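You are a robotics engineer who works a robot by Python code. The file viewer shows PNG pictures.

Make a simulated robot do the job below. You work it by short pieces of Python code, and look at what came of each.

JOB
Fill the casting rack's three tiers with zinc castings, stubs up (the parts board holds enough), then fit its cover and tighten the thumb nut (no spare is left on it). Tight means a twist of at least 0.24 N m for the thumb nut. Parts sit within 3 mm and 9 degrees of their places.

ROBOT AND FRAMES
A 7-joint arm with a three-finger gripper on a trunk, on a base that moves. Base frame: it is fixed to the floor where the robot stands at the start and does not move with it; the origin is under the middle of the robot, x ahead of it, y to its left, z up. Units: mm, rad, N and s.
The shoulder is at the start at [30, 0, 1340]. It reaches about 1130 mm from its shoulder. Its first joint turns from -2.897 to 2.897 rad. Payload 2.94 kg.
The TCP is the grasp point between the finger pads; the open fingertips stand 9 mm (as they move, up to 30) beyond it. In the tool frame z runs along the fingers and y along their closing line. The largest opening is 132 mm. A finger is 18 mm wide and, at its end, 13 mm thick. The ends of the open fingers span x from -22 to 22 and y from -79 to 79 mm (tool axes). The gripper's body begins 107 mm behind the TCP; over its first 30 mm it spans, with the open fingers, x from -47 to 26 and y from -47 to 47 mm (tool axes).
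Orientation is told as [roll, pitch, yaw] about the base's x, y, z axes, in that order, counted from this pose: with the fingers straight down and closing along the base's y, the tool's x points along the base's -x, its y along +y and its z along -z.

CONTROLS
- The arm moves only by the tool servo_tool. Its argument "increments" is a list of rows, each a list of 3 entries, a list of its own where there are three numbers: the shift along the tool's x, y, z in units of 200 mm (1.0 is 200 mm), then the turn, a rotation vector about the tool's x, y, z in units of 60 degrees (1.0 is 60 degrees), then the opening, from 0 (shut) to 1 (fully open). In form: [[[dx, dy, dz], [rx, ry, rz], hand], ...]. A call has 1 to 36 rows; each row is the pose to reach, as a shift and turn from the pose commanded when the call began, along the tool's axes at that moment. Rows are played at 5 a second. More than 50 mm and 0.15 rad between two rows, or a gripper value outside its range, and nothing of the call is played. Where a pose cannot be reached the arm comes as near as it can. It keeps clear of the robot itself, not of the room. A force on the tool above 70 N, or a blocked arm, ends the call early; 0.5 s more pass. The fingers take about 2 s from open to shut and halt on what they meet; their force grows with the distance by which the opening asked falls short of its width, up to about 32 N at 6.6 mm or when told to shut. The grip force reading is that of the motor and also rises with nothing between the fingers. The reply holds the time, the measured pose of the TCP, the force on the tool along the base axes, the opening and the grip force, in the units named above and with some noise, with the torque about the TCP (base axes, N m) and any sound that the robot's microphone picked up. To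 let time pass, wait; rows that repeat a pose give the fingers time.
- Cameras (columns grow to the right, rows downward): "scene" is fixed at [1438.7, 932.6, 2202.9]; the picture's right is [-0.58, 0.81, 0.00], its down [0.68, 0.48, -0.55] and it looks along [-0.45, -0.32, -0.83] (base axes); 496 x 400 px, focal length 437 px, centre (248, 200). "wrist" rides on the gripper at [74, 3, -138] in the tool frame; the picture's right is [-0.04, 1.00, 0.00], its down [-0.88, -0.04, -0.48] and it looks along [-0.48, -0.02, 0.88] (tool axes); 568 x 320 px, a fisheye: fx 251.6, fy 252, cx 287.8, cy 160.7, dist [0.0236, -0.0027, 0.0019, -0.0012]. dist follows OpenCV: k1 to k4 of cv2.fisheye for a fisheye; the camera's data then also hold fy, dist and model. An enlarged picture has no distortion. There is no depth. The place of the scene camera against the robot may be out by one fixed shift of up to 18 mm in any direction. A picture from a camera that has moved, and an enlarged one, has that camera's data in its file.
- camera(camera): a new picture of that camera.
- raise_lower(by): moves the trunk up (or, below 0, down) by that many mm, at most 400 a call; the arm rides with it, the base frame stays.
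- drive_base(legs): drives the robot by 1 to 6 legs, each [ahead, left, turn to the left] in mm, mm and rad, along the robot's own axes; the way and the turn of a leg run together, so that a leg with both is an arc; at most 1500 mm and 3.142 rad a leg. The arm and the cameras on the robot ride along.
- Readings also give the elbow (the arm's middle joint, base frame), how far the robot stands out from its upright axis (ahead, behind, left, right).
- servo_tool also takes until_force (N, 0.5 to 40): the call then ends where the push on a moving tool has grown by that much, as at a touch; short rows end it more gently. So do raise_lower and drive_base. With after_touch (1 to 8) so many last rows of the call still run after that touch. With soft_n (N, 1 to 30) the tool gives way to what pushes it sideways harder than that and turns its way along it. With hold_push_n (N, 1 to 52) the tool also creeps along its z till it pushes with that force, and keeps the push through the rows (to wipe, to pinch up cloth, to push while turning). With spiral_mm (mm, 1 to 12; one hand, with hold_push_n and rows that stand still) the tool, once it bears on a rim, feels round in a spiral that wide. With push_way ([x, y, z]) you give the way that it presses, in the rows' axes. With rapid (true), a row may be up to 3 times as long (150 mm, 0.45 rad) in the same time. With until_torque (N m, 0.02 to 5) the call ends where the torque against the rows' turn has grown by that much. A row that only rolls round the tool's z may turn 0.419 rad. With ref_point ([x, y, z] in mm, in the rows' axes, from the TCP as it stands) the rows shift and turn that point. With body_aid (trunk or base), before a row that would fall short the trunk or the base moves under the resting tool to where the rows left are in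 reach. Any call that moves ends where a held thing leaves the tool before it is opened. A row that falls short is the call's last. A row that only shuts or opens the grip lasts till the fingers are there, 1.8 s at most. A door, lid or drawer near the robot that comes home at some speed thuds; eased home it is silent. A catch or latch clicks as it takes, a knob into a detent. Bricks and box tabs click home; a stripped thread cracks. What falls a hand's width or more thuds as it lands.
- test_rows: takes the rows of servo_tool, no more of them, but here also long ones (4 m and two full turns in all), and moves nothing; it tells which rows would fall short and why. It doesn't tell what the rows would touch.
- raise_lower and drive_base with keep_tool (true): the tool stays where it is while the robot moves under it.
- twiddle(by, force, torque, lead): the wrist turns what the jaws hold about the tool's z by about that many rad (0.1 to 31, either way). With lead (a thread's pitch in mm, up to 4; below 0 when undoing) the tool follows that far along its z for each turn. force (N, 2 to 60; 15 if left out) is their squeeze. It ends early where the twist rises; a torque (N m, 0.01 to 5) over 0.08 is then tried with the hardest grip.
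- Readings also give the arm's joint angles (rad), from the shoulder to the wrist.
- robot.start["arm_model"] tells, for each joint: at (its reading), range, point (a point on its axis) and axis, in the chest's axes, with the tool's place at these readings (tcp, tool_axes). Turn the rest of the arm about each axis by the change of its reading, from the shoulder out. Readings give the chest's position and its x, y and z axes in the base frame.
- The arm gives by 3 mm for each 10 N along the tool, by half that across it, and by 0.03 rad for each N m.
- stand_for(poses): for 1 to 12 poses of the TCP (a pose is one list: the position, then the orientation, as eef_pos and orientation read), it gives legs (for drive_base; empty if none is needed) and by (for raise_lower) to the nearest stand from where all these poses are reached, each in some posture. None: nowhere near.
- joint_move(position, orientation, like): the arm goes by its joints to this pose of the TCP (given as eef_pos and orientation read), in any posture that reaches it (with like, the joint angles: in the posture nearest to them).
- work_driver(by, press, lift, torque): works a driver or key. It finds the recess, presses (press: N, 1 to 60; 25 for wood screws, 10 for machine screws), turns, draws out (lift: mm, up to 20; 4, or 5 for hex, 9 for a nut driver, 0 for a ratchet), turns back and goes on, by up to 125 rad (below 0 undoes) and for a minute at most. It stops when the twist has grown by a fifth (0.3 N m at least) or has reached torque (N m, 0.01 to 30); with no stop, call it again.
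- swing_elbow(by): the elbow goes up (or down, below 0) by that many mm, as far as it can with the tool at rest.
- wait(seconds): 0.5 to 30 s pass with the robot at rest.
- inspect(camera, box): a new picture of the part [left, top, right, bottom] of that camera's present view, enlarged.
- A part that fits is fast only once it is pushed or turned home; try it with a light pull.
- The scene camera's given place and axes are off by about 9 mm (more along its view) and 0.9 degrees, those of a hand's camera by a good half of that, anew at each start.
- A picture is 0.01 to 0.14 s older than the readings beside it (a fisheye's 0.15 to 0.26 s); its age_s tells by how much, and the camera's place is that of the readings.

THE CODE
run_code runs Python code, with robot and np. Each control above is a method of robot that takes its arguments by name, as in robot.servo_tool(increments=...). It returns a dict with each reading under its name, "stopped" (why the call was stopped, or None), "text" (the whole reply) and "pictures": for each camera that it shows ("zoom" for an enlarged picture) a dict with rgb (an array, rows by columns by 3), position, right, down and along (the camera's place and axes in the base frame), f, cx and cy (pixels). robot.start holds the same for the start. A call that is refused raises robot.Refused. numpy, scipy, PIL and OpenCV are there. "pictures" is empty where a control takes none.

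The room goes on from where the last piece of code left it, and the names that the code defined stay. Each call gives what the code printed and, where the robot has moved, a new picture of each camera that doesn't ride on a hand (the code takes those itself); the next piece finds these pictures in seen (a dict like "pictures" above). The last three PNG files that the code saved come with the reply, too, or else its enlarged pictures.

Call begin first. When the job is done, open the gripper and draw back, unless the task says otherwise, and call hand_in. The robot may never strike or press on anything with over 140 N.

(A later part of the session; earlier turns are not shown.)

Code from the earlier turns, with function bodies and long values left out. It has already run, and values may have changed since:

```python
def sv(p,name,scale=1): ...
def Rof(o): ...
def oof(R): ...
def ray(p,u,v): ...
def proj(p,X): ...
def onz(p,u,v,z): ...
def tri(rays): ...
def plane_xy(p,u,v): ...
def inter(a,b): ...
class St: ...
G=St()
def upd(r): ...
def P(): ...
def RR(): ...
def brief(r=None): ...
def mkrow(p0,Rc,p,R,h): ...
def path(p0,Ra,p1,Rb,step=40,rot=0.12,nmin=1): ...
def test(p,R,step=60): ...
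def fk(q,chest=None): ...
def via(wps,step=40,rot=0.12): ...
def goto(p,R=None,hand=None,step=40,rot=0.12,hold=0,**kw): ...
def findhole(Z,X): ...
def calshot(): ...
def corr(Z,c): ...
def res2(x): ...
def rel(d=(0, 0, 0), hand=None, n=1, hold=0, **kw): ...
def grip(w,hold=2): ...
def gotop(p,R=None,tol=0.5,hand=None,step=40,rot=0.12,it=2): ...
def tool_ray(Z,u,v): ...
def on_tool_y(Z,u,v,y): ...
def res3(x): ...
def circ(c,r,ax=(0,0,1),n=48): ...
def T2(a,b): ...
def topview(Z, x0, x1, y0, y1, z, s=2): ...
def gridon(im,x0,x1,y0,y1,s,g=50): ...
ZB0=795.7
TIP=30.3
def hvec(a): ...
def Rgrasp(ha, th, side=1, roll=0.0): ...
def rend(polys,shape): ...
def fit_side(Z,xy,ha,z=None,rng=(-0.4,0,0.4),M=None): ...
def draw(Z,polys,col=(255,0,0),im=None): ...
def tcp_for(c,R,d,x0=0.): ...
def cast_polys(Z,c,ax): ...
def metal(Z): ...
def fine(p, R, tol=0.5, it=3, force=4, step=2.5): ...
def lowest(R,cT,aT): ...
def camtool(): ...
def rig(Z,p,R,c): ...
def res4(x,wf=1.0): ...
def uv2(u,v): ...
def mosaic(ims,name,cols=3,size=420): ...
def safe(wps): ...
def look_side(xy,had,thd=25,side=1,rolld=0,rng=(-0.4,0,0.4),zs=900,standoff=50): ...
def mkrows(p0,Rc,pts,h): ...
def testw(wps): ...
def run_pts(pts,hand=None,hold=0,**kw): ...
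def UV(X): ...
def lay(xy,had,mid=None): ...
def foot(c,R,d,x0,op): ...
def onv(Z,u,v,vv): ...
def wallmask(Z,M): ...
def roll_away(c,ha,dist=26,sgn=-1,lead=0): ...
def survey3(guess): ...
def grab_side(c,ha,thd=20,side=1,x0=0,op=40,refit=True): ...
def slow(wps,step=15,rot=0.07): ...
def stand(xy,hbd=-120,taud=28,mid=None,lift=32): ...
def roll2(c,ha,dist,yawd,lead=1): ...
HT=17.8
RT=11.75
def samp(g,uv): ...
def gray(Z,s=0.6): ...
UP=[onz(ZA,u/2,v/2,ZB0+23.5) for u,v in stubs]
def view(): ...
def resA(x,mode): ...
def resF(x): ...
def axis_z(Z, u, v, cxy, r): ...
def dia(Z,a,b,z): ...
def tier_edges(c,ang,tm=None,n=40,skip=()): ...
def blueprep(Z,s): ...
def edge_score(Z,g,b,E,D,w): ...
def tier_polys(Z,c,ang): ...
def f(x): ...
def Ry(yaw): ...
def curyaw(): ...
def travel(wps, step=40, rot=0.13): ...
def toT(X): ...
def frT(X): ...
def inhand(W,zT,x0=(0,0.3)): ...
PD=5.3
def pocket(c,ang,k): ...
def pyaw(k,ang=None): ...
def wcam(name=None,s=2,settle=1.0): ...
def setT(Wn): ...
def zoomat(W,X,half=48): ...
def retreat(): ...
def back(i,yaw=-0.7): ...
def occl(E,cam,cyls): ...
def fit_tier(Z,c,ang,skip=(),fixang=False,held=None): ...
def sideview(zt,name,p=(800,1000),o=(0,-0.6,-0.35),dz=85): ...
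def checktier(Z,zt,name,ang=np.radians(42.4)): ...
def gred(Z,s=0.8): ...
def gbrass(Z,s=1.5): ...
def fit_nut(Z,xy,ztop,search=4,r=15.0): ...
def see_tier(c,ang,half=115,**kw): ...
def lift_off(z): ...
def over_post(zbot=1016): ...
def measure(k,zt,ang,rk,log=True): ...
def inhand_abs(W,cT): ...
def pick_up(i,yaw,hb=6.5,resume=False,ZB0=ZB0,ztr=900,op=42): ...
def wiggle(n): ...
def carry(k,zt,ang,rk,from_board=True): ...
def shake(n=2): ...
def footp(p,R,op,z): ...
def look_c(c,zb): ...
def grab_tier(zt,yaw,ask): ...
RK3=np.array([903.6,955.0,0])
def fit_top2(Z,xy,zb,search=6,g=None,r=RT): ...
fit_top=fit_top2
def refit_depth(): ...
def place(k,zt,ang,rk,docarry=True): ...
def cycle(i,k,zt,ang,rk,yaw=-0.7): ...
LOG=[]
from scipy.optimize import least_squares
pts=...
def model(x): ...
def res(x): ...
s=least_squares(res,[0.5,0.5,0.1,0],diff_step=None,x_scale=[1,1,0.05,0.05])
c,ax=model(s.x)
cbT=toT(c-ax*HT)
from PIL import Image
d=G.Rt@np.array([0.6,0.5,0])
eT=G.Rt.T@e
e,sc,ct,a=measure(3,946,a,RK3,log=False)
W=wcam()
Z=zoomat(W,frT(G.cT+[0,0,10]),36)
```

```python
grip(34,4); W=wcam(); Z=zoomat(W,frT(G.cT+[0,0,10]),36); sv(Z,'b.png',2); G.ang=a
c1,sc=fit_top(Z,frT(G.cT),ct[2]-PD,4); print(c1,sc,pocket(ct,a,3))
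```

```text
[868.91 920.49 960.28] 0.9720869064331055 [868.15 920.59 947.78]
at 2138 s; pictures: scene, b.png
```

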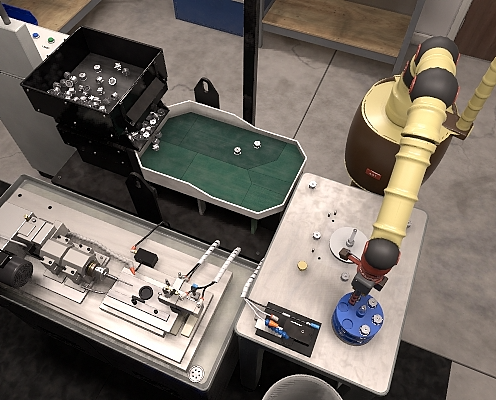

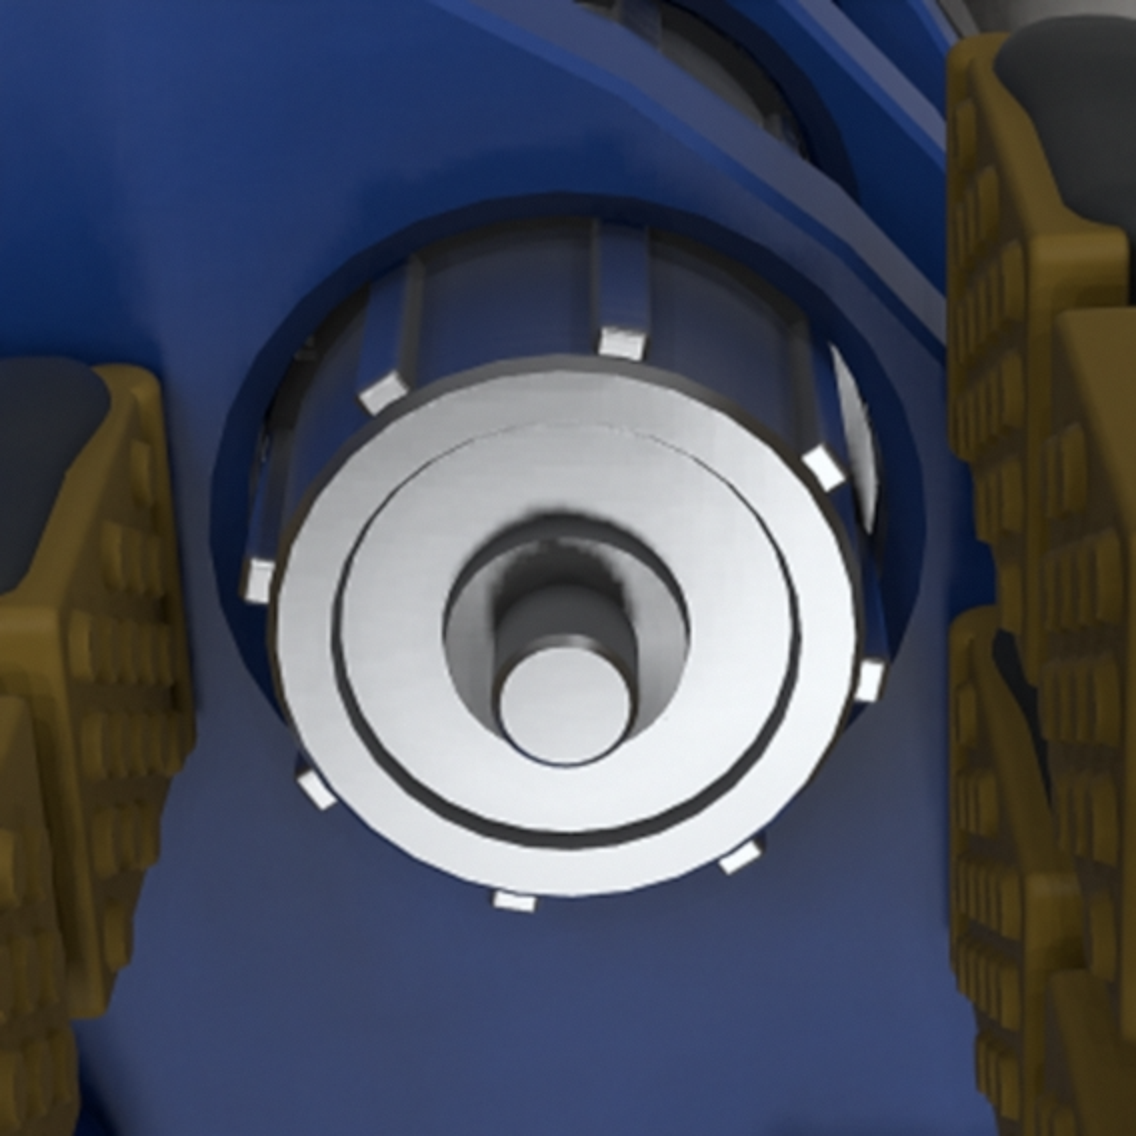

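```python
LOG.clear()
try:
    retreat()
    cycle(7,4,946,G.ang,RK3)
except Exception as ex:
    import traceback; print('ERR',repr(ex))
brief(); mosaic(LOG,'a.png')
```

```text
== casting 7 pocket 4
top [442.28 277.39 813.5 ] 0.95 off [1.36 0.12 1.64]
STOPPED: stopped in row 9: the force on the tool changed by as much as was asked; the commanded pose now lies on the row's line, as far along as the tool got
floor 825.1 before close [ 0.43  0.28 16.87]
held 27.1 27.1 6.4 h 5.7 [ 0.13  0.39 18.17] [ 0.13  0.38 18.17] 0.99
  after shake [ 0.17  0.39 18.17] 0.99
  in-hand shift [0. 0.] 0.86
  tier [906.7  953.89 945.46] 42.5 0.71 err [ 1.7  -0.29 -7.63]
  tier [906.08 955.72 947.6 ] 42.35 0.67 err [-0.73 -0.48 -1.35]
  tier [906.79 954.53 946.78] 42.46 0.69 err [ 0.06 -0.01 -3.03]
  F [0.0, -0.5, 2.6]
  tier [905.66 953.34 947.37] 42.23 0.69 err [ 0.25 -0.11  4.86]
t 2207.2 p [913.3, 907.2, 1061.4] o [-0.002, -0.005, 2.574] F [0.3, -0.6, -1.4] T [0.0, 0.01, 0.02] w 33.4 gf 0.0 q [-0.215, 0.745, 0.29, 0.944, 0.007, 1.157, -2.367]
at 2207 s; pictures: scene, a.png
```

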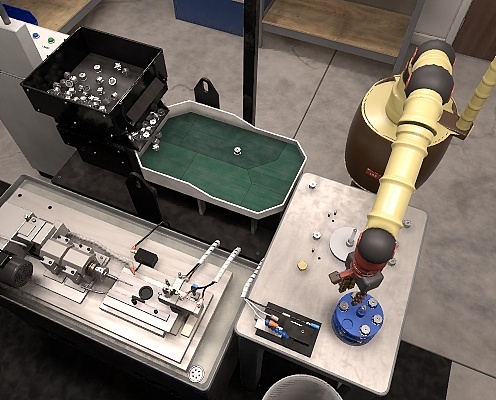

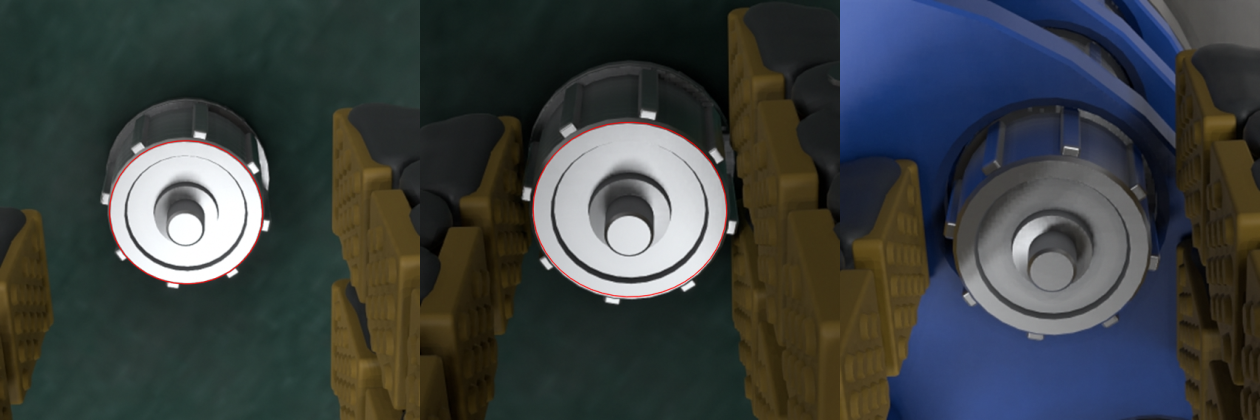

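```python
LOG.clear()
try:
    cycle(10,5,946,G.ang,RK3)
except Exception as ex:
    print('ERR',repr(ex))
brief(); mosaic(LOG,'a.png')
```

```text
== casting 10 pocket 5
top [518.83 230.96 813.5 ] 0.98 off [ 1.04  0.21 -1.  ]
STOPPED: stopped in row 5: the force on the tool changed by as much as was asked; the commanded pose now lies on the row's line, as far along as the tool got
floor 825.1 before close [-1.06 -1.49 17.96]
held 27.2 27.2 8.9 h 5.4 [-0.02  0.33 17.87] [ 0.06  0.38 17.87] 0.96
  after shake [ 1.4   0.48 17.88] 0.94
ERR RuntimeError('moved in shake')
t 2243.0 p [519.4, 230.0, 834.1] o [0.002, 0.004, -0.697] F [-0.2, 0.1, -0.2] T [-0.05, 0.01, -0.01] w 27.2 gf 9.1 q [0.962, 0.637, 0.62, 1.3, 0.003, 0.583, -0.269]
at 2243 s; pictures: scene, a.png
```

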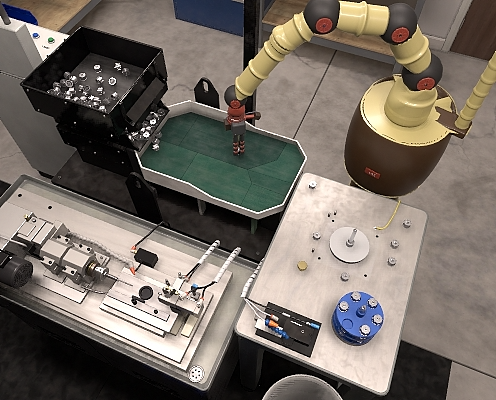

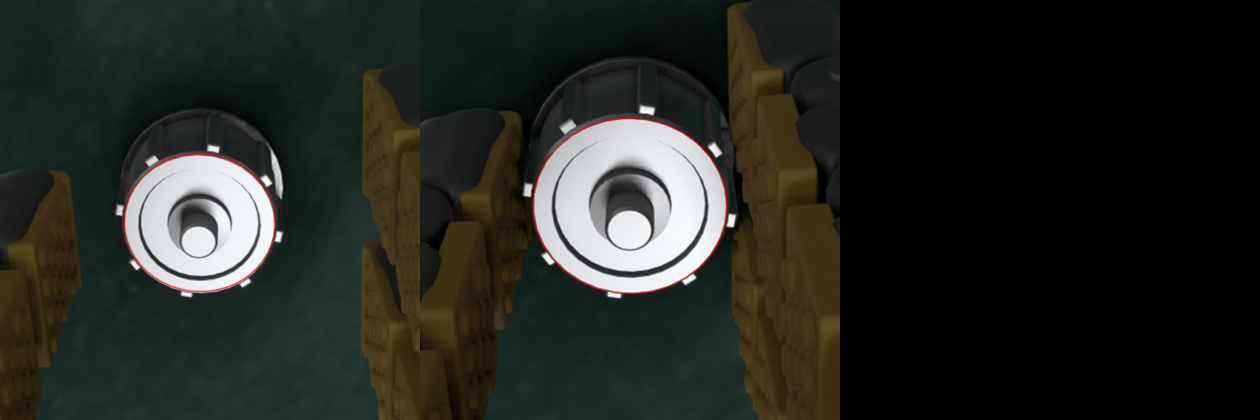

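```python
LOG.clear()
W=wcam(); Z=zoomat(W,frT(G.cT),40); LOG.append(Z['rgb'])
r=rel([0,0,-6],n=6,hold=1,until_force=2); brief()
grip(42,4); W=wcam(); Z=zoomat(W,frT(G.cT),40); LOG.append(Z['rgb'])
c,sc=fit_top(Z,frT(G.cT),ZB0,5); print(c,sc); UP[10]=c
rel([0,0,27],n=3,hold=1); mosaic(LOG,'a.png')
```

```text
STOPPED: stopped in row 4: the force on the tool changed by as much as was asked; the commanded pose now lies on the row's line, as far along as the tool got
t 2245.4 p [520.4, 230.8, 832.6] o [0.002, 0.004, -0.697] F [0.9, -0.5, 0.0] T [0.01, 0.0, -0.03] w 27.2 gf 8.7 q [0.96, 0.641, 0.62, 1.299, 0.003, 0.583, -0.267]
[517.36 231.48 813.5 ] 0.9560215473175049
at 2249 s; pictures: scene, a.png
```

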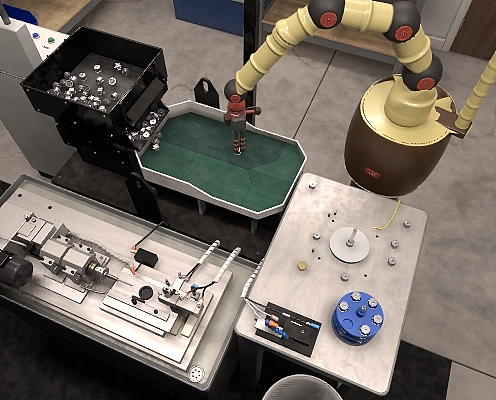

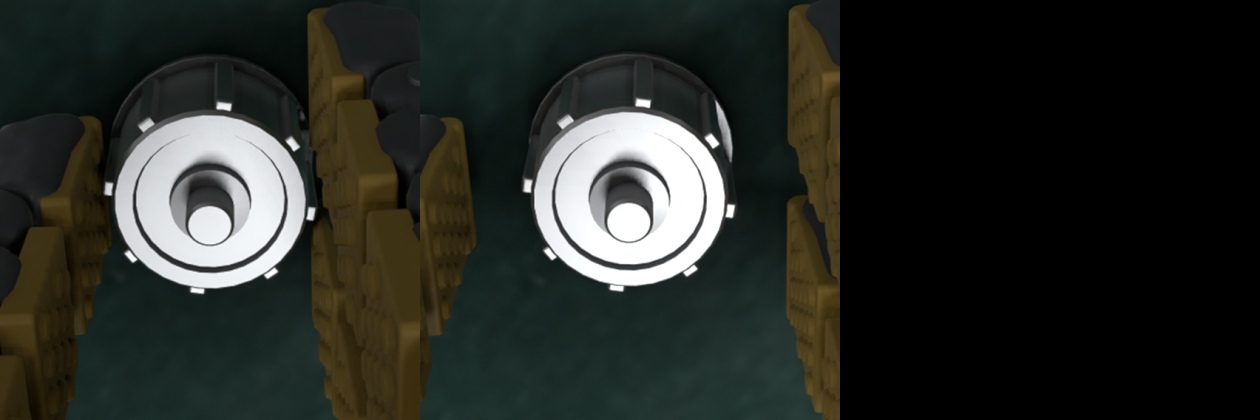

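```python
LOG.clear()
try:
    pick_up(10,-0.62,hb=4.3,ztr=860); G.hgrip=G.zT+HT-TIP; shake(2); print('ok')
except Exception as ex:
    print('ERR',repr(ex))
brief(); mosaic(LOG,'a.png')
```

```text
top [516.88 230.83 813.5 ] 0.97 off [2.4  1.65 1.27]
STOPPED: stopped in row 6: the force on the tool changed by as much as was asked; the commanded pose now lies on the row's line, as far along as the tool got
floor 825.5 before close [-1.04 -1.16 17.76]
held 27.5 27.5 8.6 h 4.4 [-1.    0.28 16.87] [-0.96  0.27 16.87] 0.95
  after shake [-0.98  0.26 16.87] 0.95
ok
t 2283.7 p [517.4, 232.5, 834.9] o [-0.003, 0.001, -0.624] F [-0.2, -0.3, -0.7] T [-0.02, 0.03, 0.0] w 27.5 gf 8.6 q [0.96, 0.628, 0.625, 1.311, -0.005, 0.572, -0.335]
at 2284 s; pictures: scene, a.png
```

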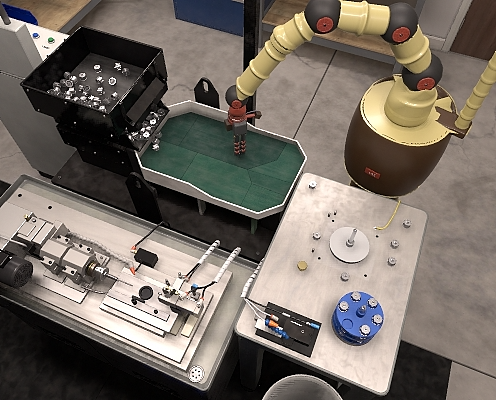

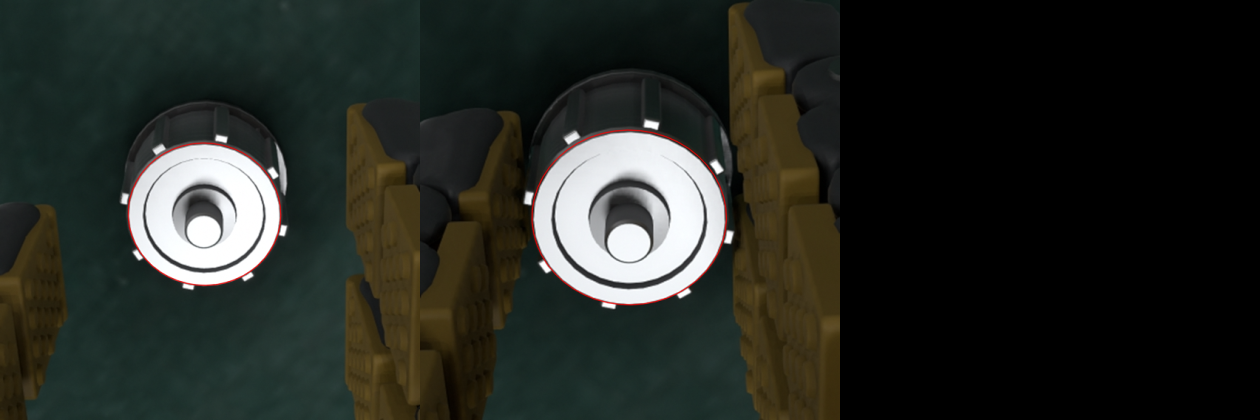

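```python
LOG.clear()
try:
    place(5,946,G.ang,RK3)
except Exception as ex:
    print('ERR',repr(ex))
brief(); mosaic(LOG,'a.png',cols=2,size=568)
```

```text
in-hand shift [0.25 0.  ] 0.95
  tier [903.81 956.12 945.79] 42.28 0.61 err [ 1.46  0.64 -8.05]
  tier [903.35 956.52 947.34] 41.77 0.57 err [ 0.13 -0.65 -2.93]
  tier [904.22 955.01 946.17] 40.34 0.59 err [-0.1  -0.51 -2.64]
STOPPED: stopped in row 6: the force on the tool changed by as much as was asked; the commanded pose now lies on the row's line, as far along as the tool got
  F [-3.0, 1.2, 2.6]
  tier [903.67 954.91 945.95] 39.58 0.58 err [-0.12 -0.6  -1.46]
STOPPED: stopped in row 4: the force on the tool changed by as much as was asked; the commanded pose now lies on the row's line, as far along as the tool got
  F [-2.6, 0.5, 0.9]
  tier [904.22 955.37 945.98] 39.82 0.58 err [-0.53 -0.37 -1.8 ]
ERR RuntimeError('not seated')
t 2309.7 p [951.7, 938.0, 983.8] o [-0.005, 0.0, -1.272] F [-2.3, 0.3, 1.0] T [0.04, 0.06, 0.02] w 27.5 gf 8.6 q [-0.244, 0.981, 0.234, 0.757, 0.0, 1.166, 1.513]
at 2310 s; pictures: scene, a.png
```

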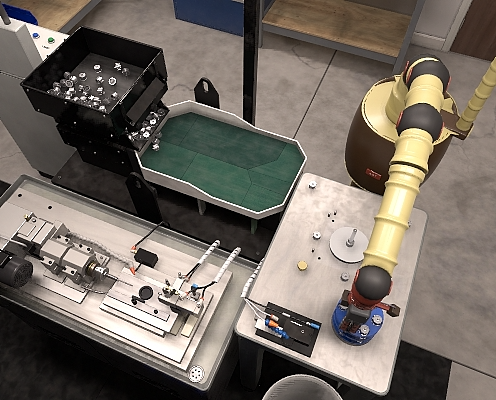

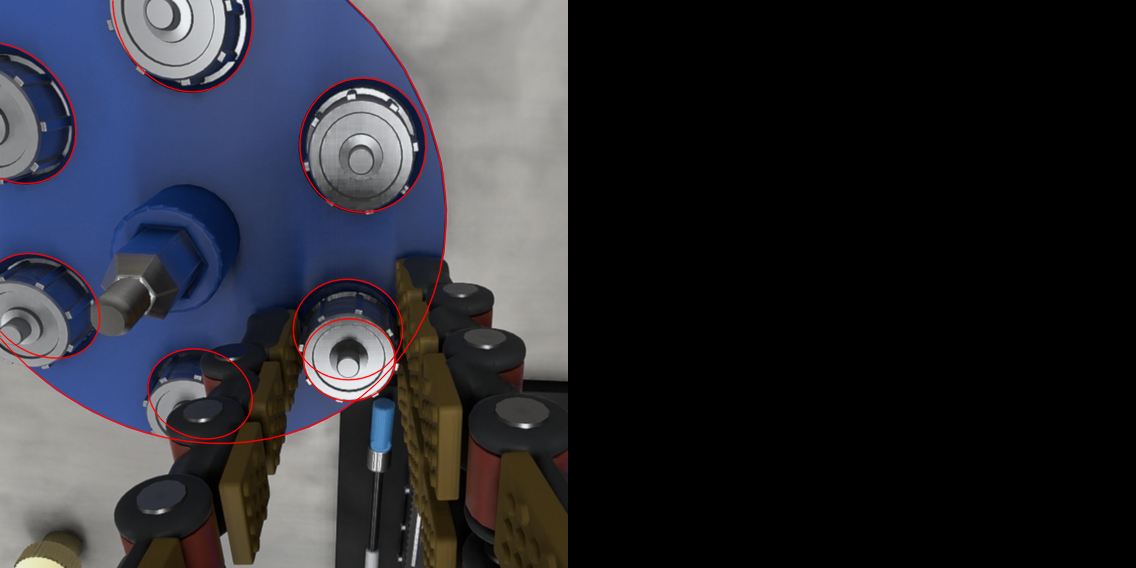

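```python
x,Z=refit_depth(); print(x,G.cT); sv(Z,'b.png',2); brief()
```

```text
[[-0.78 -0.45  0.05 16.87]
 [-0.74 -1.05  0.05 17.87]
 [-0.7  -1.5   0.2  18.87]
 [-0.66 -1.65 -0.1  19.87]
 [-0.64 -1.95 -0.1  20.87]
 [-0.63 -2.4   0.05 21.87]
 [-0.6  -3.   -0.1  22.87]
 [-0.46 -2.25  0.05 23.87]
 [-0.46 -2.7  -0.1  24.87]]
[-0.45  0.05 16.87] [-0.96  0.27 16.87]
t 2310.7 p [951.7, 938.1, 983.8] o [-0.005, 0.0, -1.272] F [-2.6, 1.2, 1.0] T [0.05, 0.08, 0.0] w 27.5 gf 7.8 q [-0.244, 0.981, 0.234, 0.757, 0.0, 1.166, 1.513]
at 2311 s; pictures: scene, b.png
```

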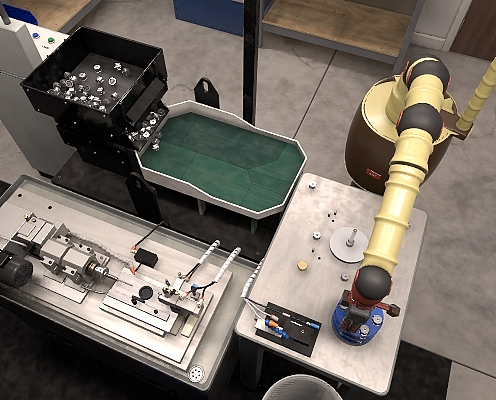

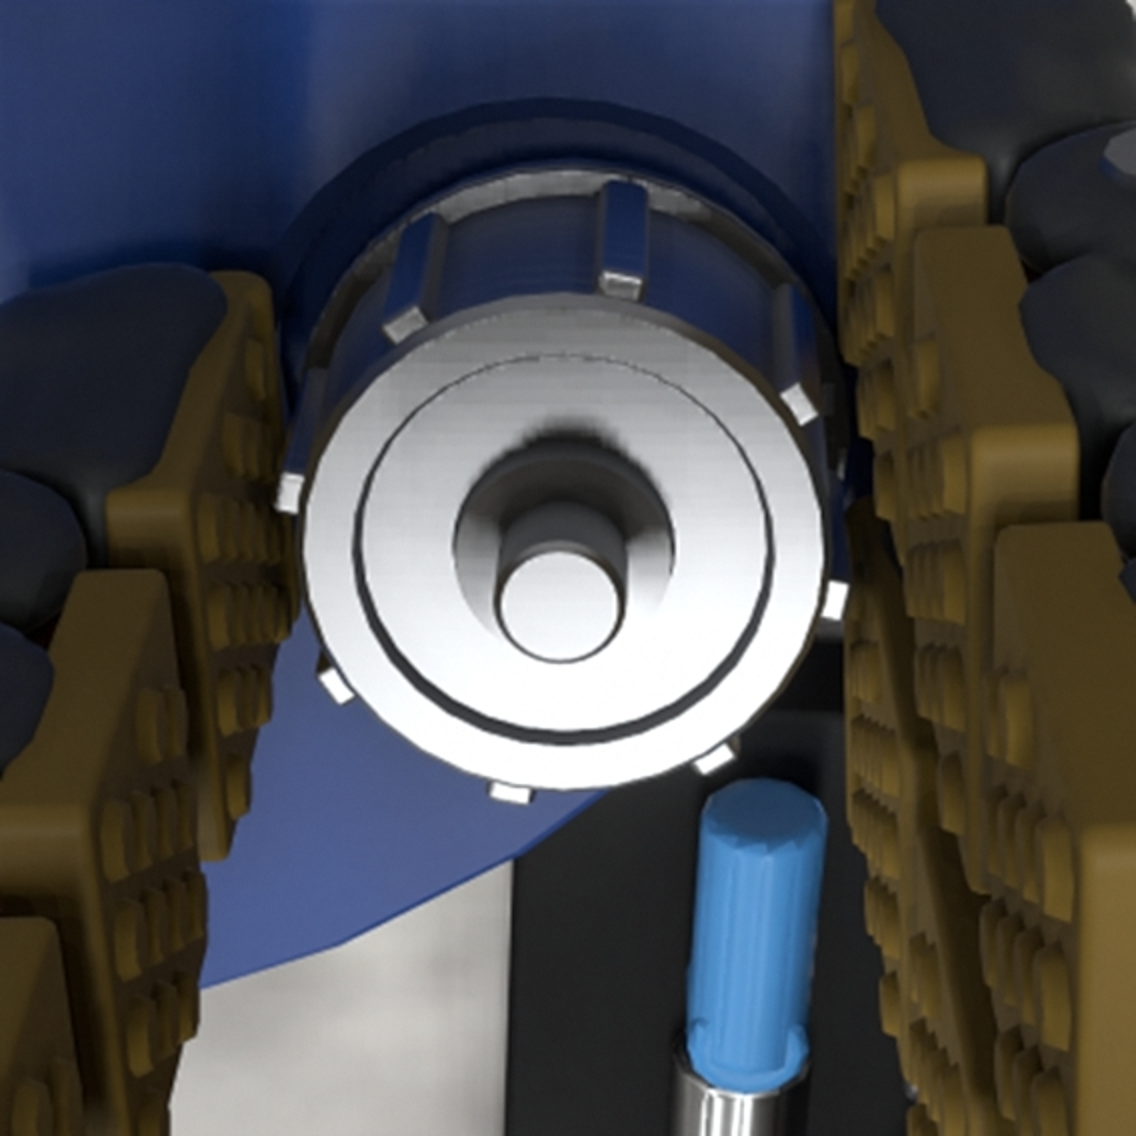

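```python
rel([-1.2,1.1,0.8],n=2,hold=2); brief()
e,sc,ct,a=measure(5,946,np.radians(40),RK3,log=False); print(G.r['force'])
W=wcam(); Z=zoomat(W,frT(G.cT),40); sv(Z,'b.png',2)
```

```text
t 2311.5 p [950.4, 939.6, 981.8] o [-0.003, -0.001, -1.272] F [-0.1, -0.4, -1.6] T [0.02, 0.03, -0.02] w 27.5 gf 8.9 q [-0.248, 0.974, 0.241, 0.766, -0.002, 1.157, 1.517]
  tier [903.07 955.22 946.11] 40.47 0.55 err [ 0.68 -1.16 -1.27]
[-0.2, -0.5, -1.0]
at 2314 s; pictures: scene, b.png
```

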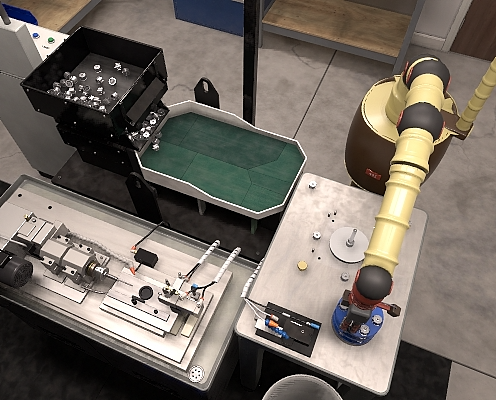

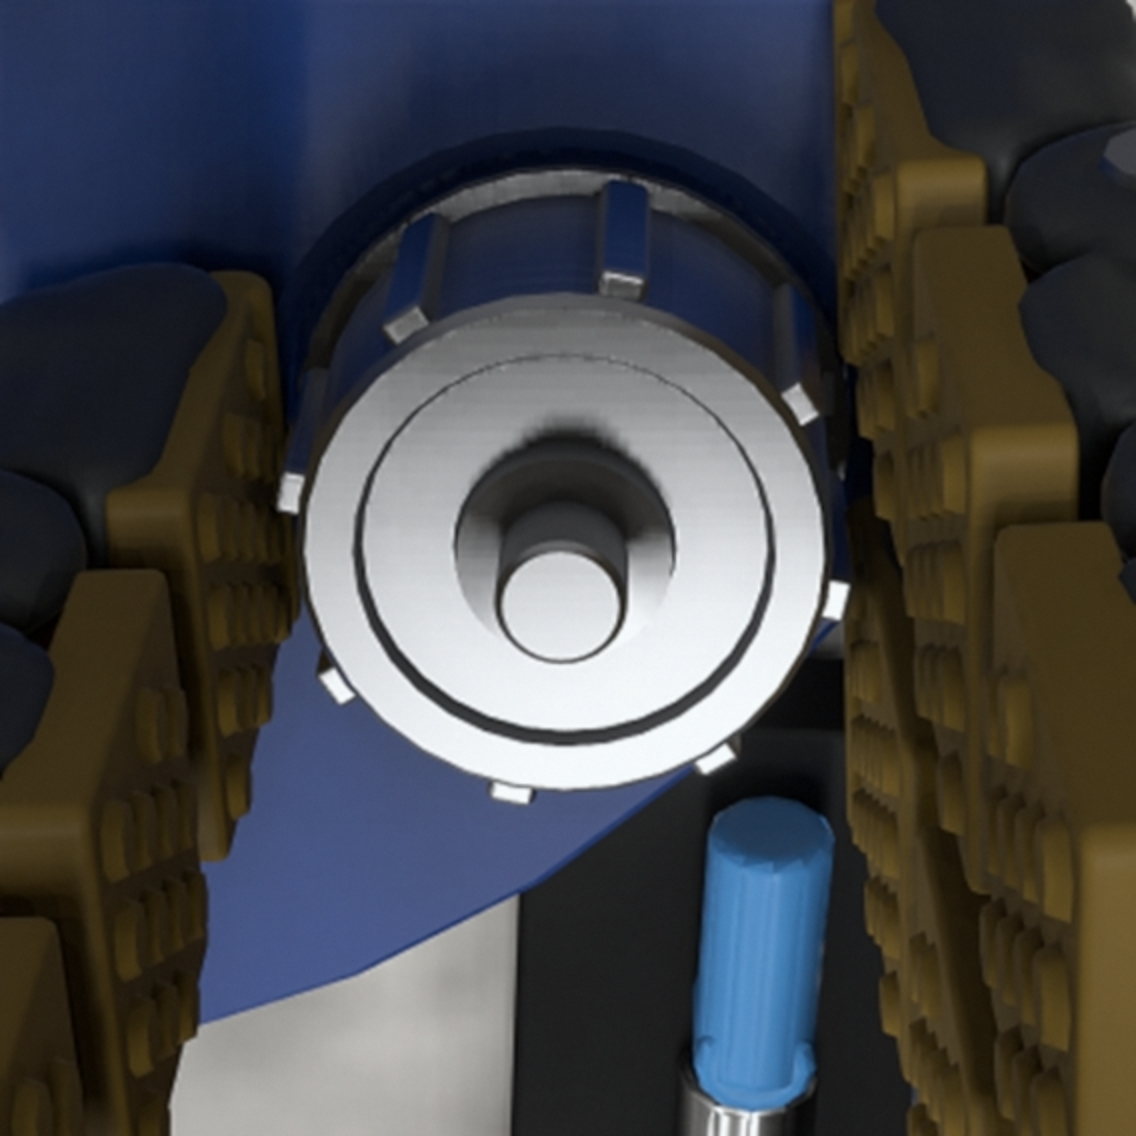

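```python
r=rel([0,0,-5],n=7,hold=1,until_force=3); brief()
e,sc,ct,a=measure(5,946,np.radians(40.5),RK3,log=False); print(G.r['force'])
W=wcam(); Z=zoomat(W,frT(G.cT),40); sv(Z,'b.png',2)
```

```text
t 2315.3 p [950.4, 938.8, 980.3] o [-0.002, 0.0, -1.269] F [0.2, -1.3, 2.0] T [0.03, 0.02, 0.01] w 27.5 gf 8.1 q [-0.246, 0.974, 0.243, 0.768, 0.0, 1.15, 1.515]
  tier [904.07 955.19 945.79] 40.07 0.52 err [ 0.88 -0.73  2.7 ]
[-0.2, -0.2, 1.8]
at 2317 s; pictures: scene, b.png
```

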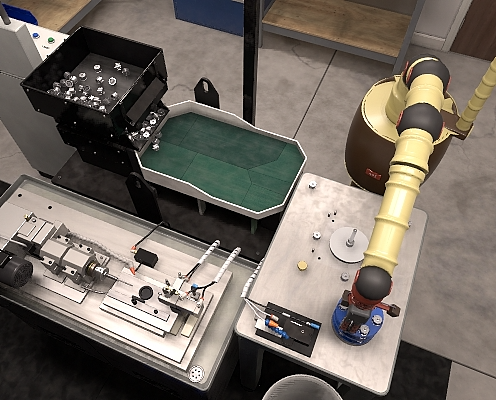

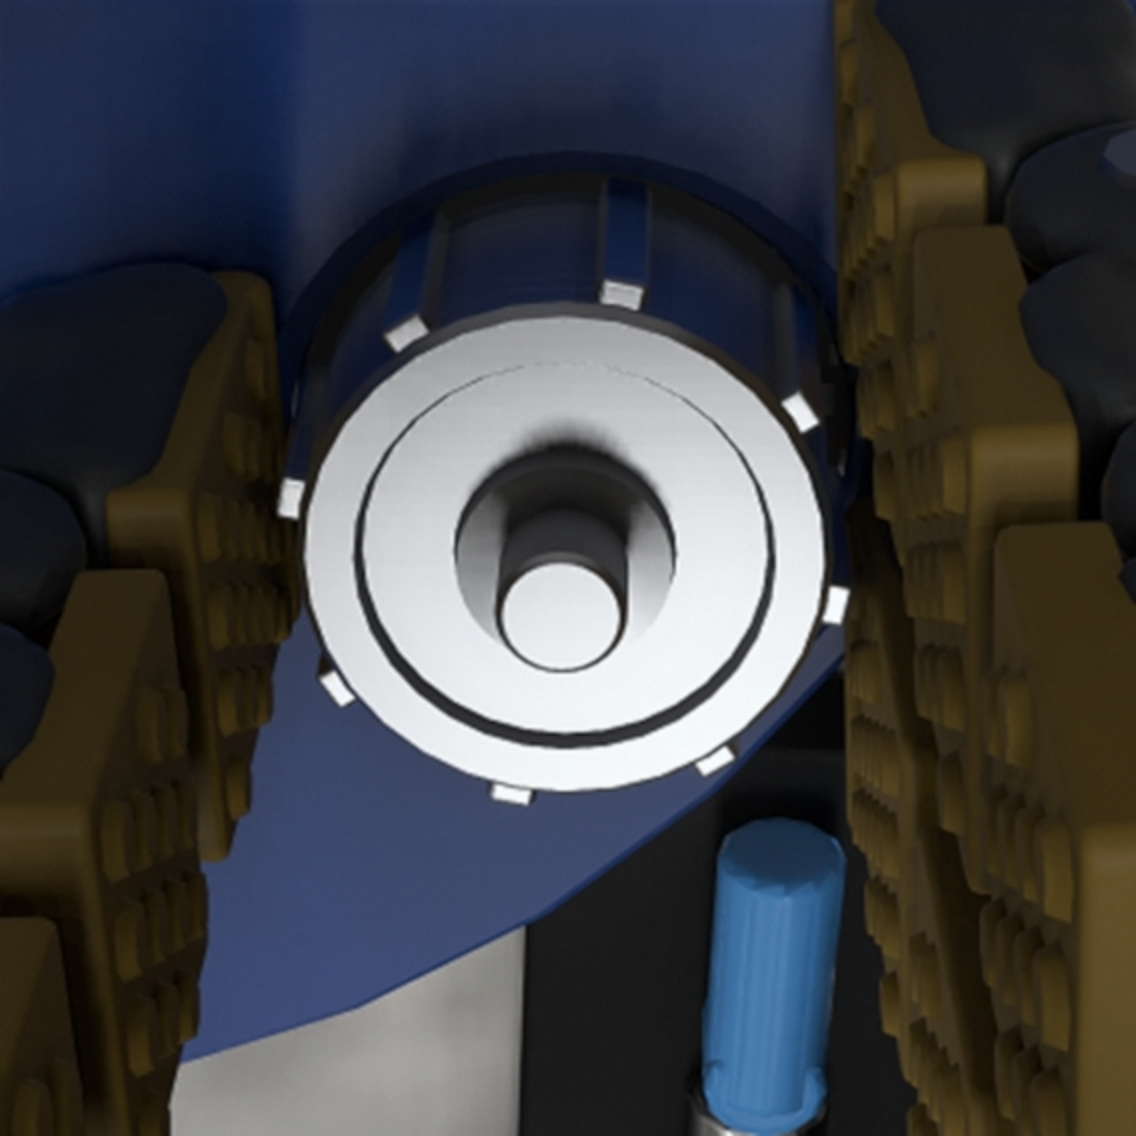

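```python
r=rel([0.326*2.5,0.945*2.5,0.3],n=5,hold=1,until_force=4); brief()
e,sc,ct,a=measure(5,946,np.radians(42),RK3,log=False); print(G.r['force'])
grip(34,4)
W=wcam(); Z=zoomat(W,frT(G.cT),40); sv(Z,'b.png',2)
c1,sc=fit_top(Z,frT(G.cT),ct[2]-PD,4); print(c1,sc,pocket(ct,a,5))
```

```text
t 2318.7 p [951.5, 943.2, 979.4] o [-0.004, 0.0, -1.269] F [-0.6, 0.6, 0.4] T [-0.01, 0.02, -0.03] w 27.5 gf 8.2 q [-0.251, 0.988, 0.236, 0.756, 0.0, 1.161, 1.518]
  tier [903.6  956.37 947.48] 43.83 0.54 err [ 0.47 -1.56  2.55]
[-0.6, -0.3, 1.5]
[950.72 943.49 959.98] 0.9890813827514648 [950.95 942.64 947.48]
at 2323 s; pictures: scene, b.png
```

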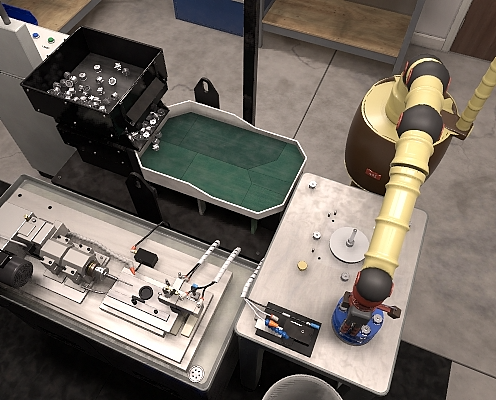

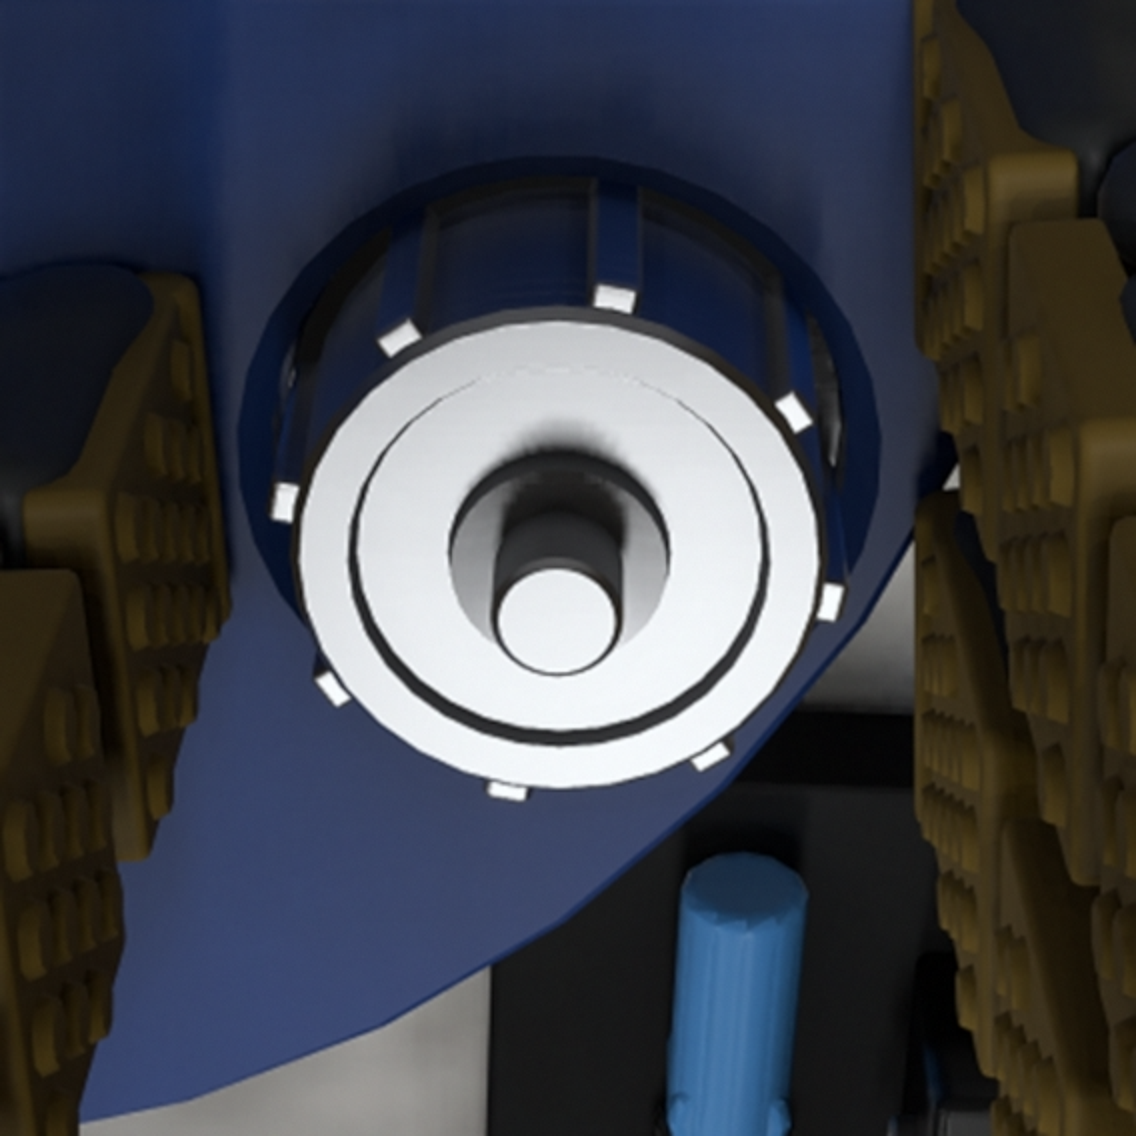

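```python
retreat()
ZS=sideview(946,'a.png'); checktier(ZS,946,'b.png',np.radians(43.6)); brief()
```

```text
OFF by 3.047950130825637 clock: 2325.0
eef_pos: [948.8, 942.5, 1061.8]
orientation: [-0.003, -0.002, -1.27]
force: [-0.5, 0.5, 0.7]
wrist_torque: [-0.01, 0.02, 0.02]
grip_width: 34.0
gripper_force: 0.0
joint angles: [-0.25, 0
[901.94 955.22 949.49] 0.8270358361314971
t 2331.8 p [819.5, 991.6, 1077.4] o [-0.003, -0.003, -0.347] F [0.8, 0.0, -1.0] T [-0.01, 0.01, -0.06] w 92.7 gf 0.1 q [-0.365, 0.538, 0.354, 1.197, -0.003, 1.045, 0.712]
at 2332 s; pictures: scene, a.png, b.png
```

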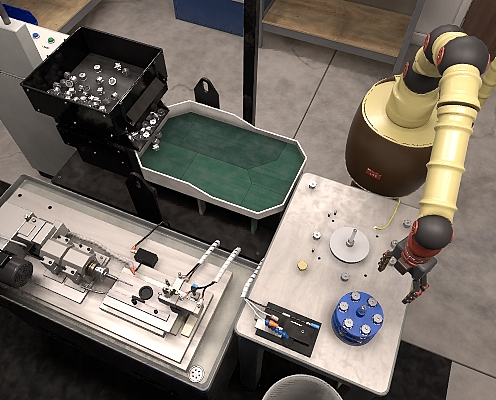

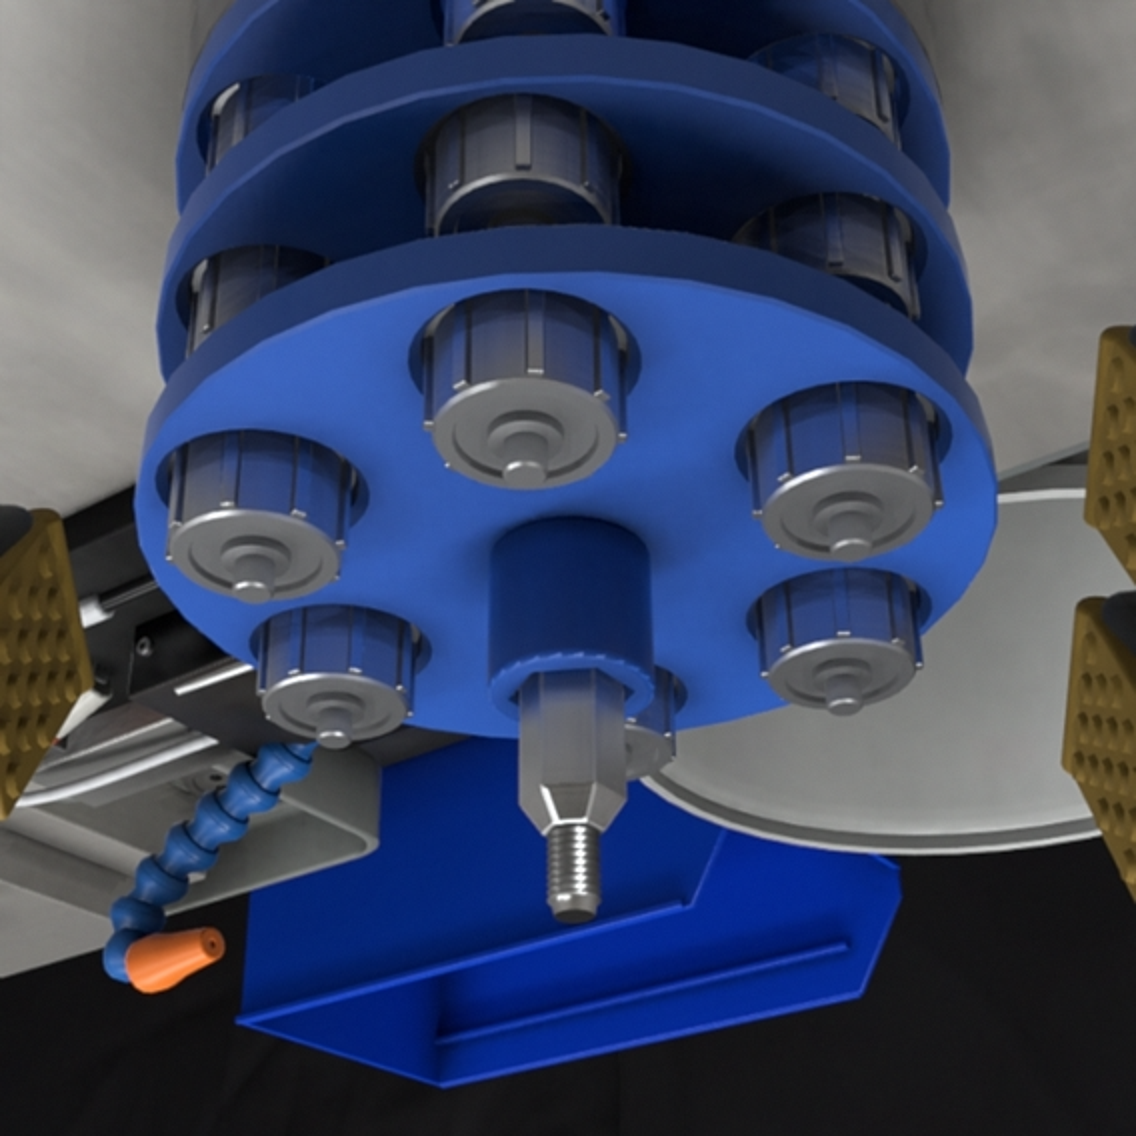

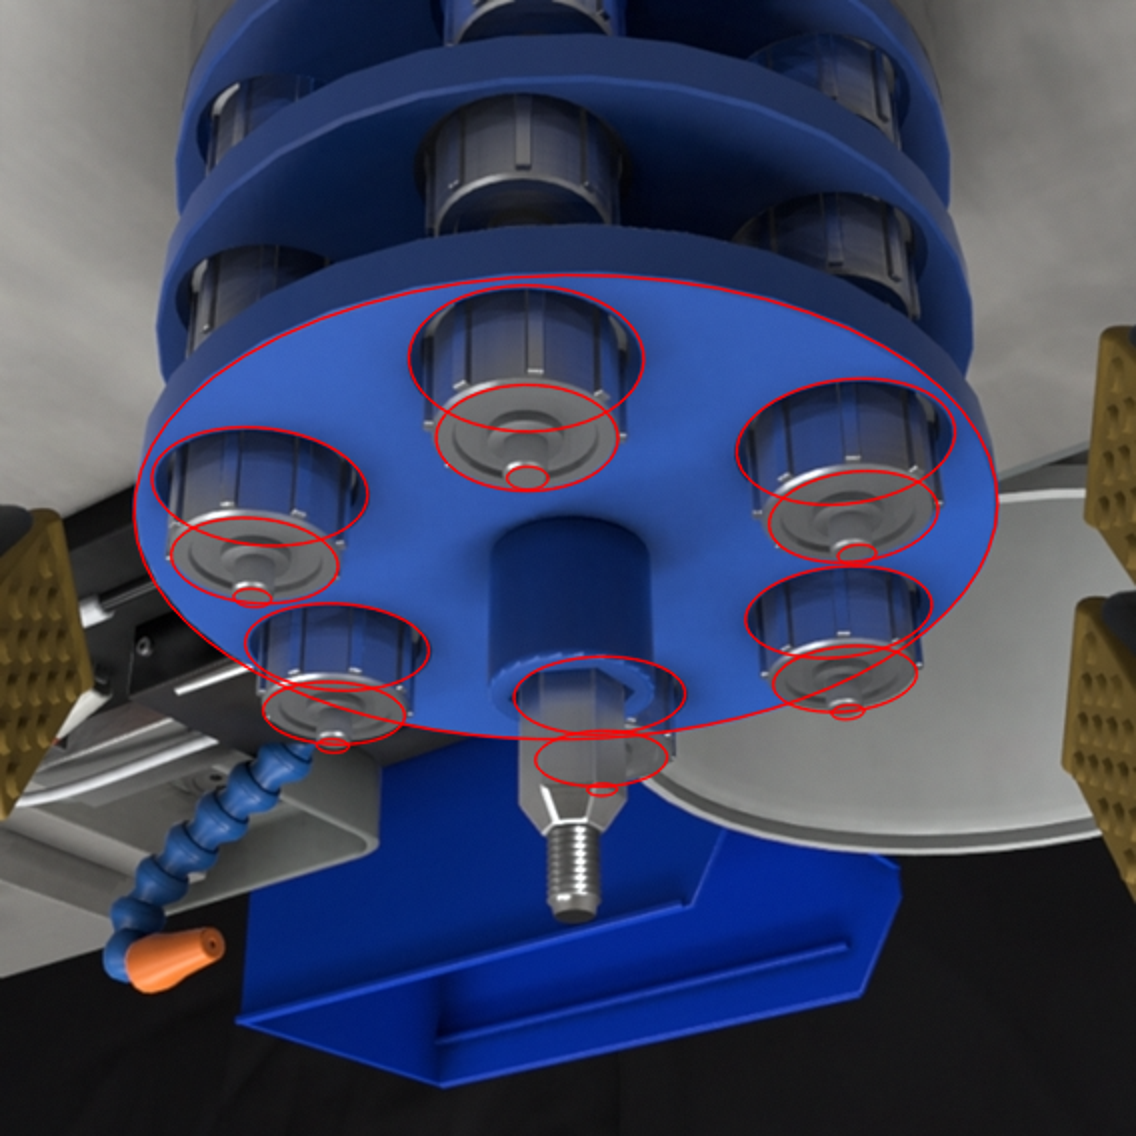

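```python
G.hand=42/132
travel([([740,900,1060],0.0),([672,815,1040],0.2)]); gotop([672,815,1015],Ry(0.2),tol=1,it=1)
W=wcam('a.png'); Z=zoomat(W,[672,815,875],70); sv(Z,'b.png',2); Z2=zoomat(W,[672,815,885],20); sv(Z2,'c.png',2); brief()
```

```text
t 2336.8 p [671.6, 814.2, 1015.2] o [0.004, 0.003, 0.196] F [0.5, -0.2, 0.3] T [-0.04, 0.04, 0.01] w 41.8 gf 0.1 q [-0.138, 0.15, 0.586, 1.712, 0.007, 0.693, -0.066]
at 2337 s; pictures: scene, a.png, b.png, c.png
```

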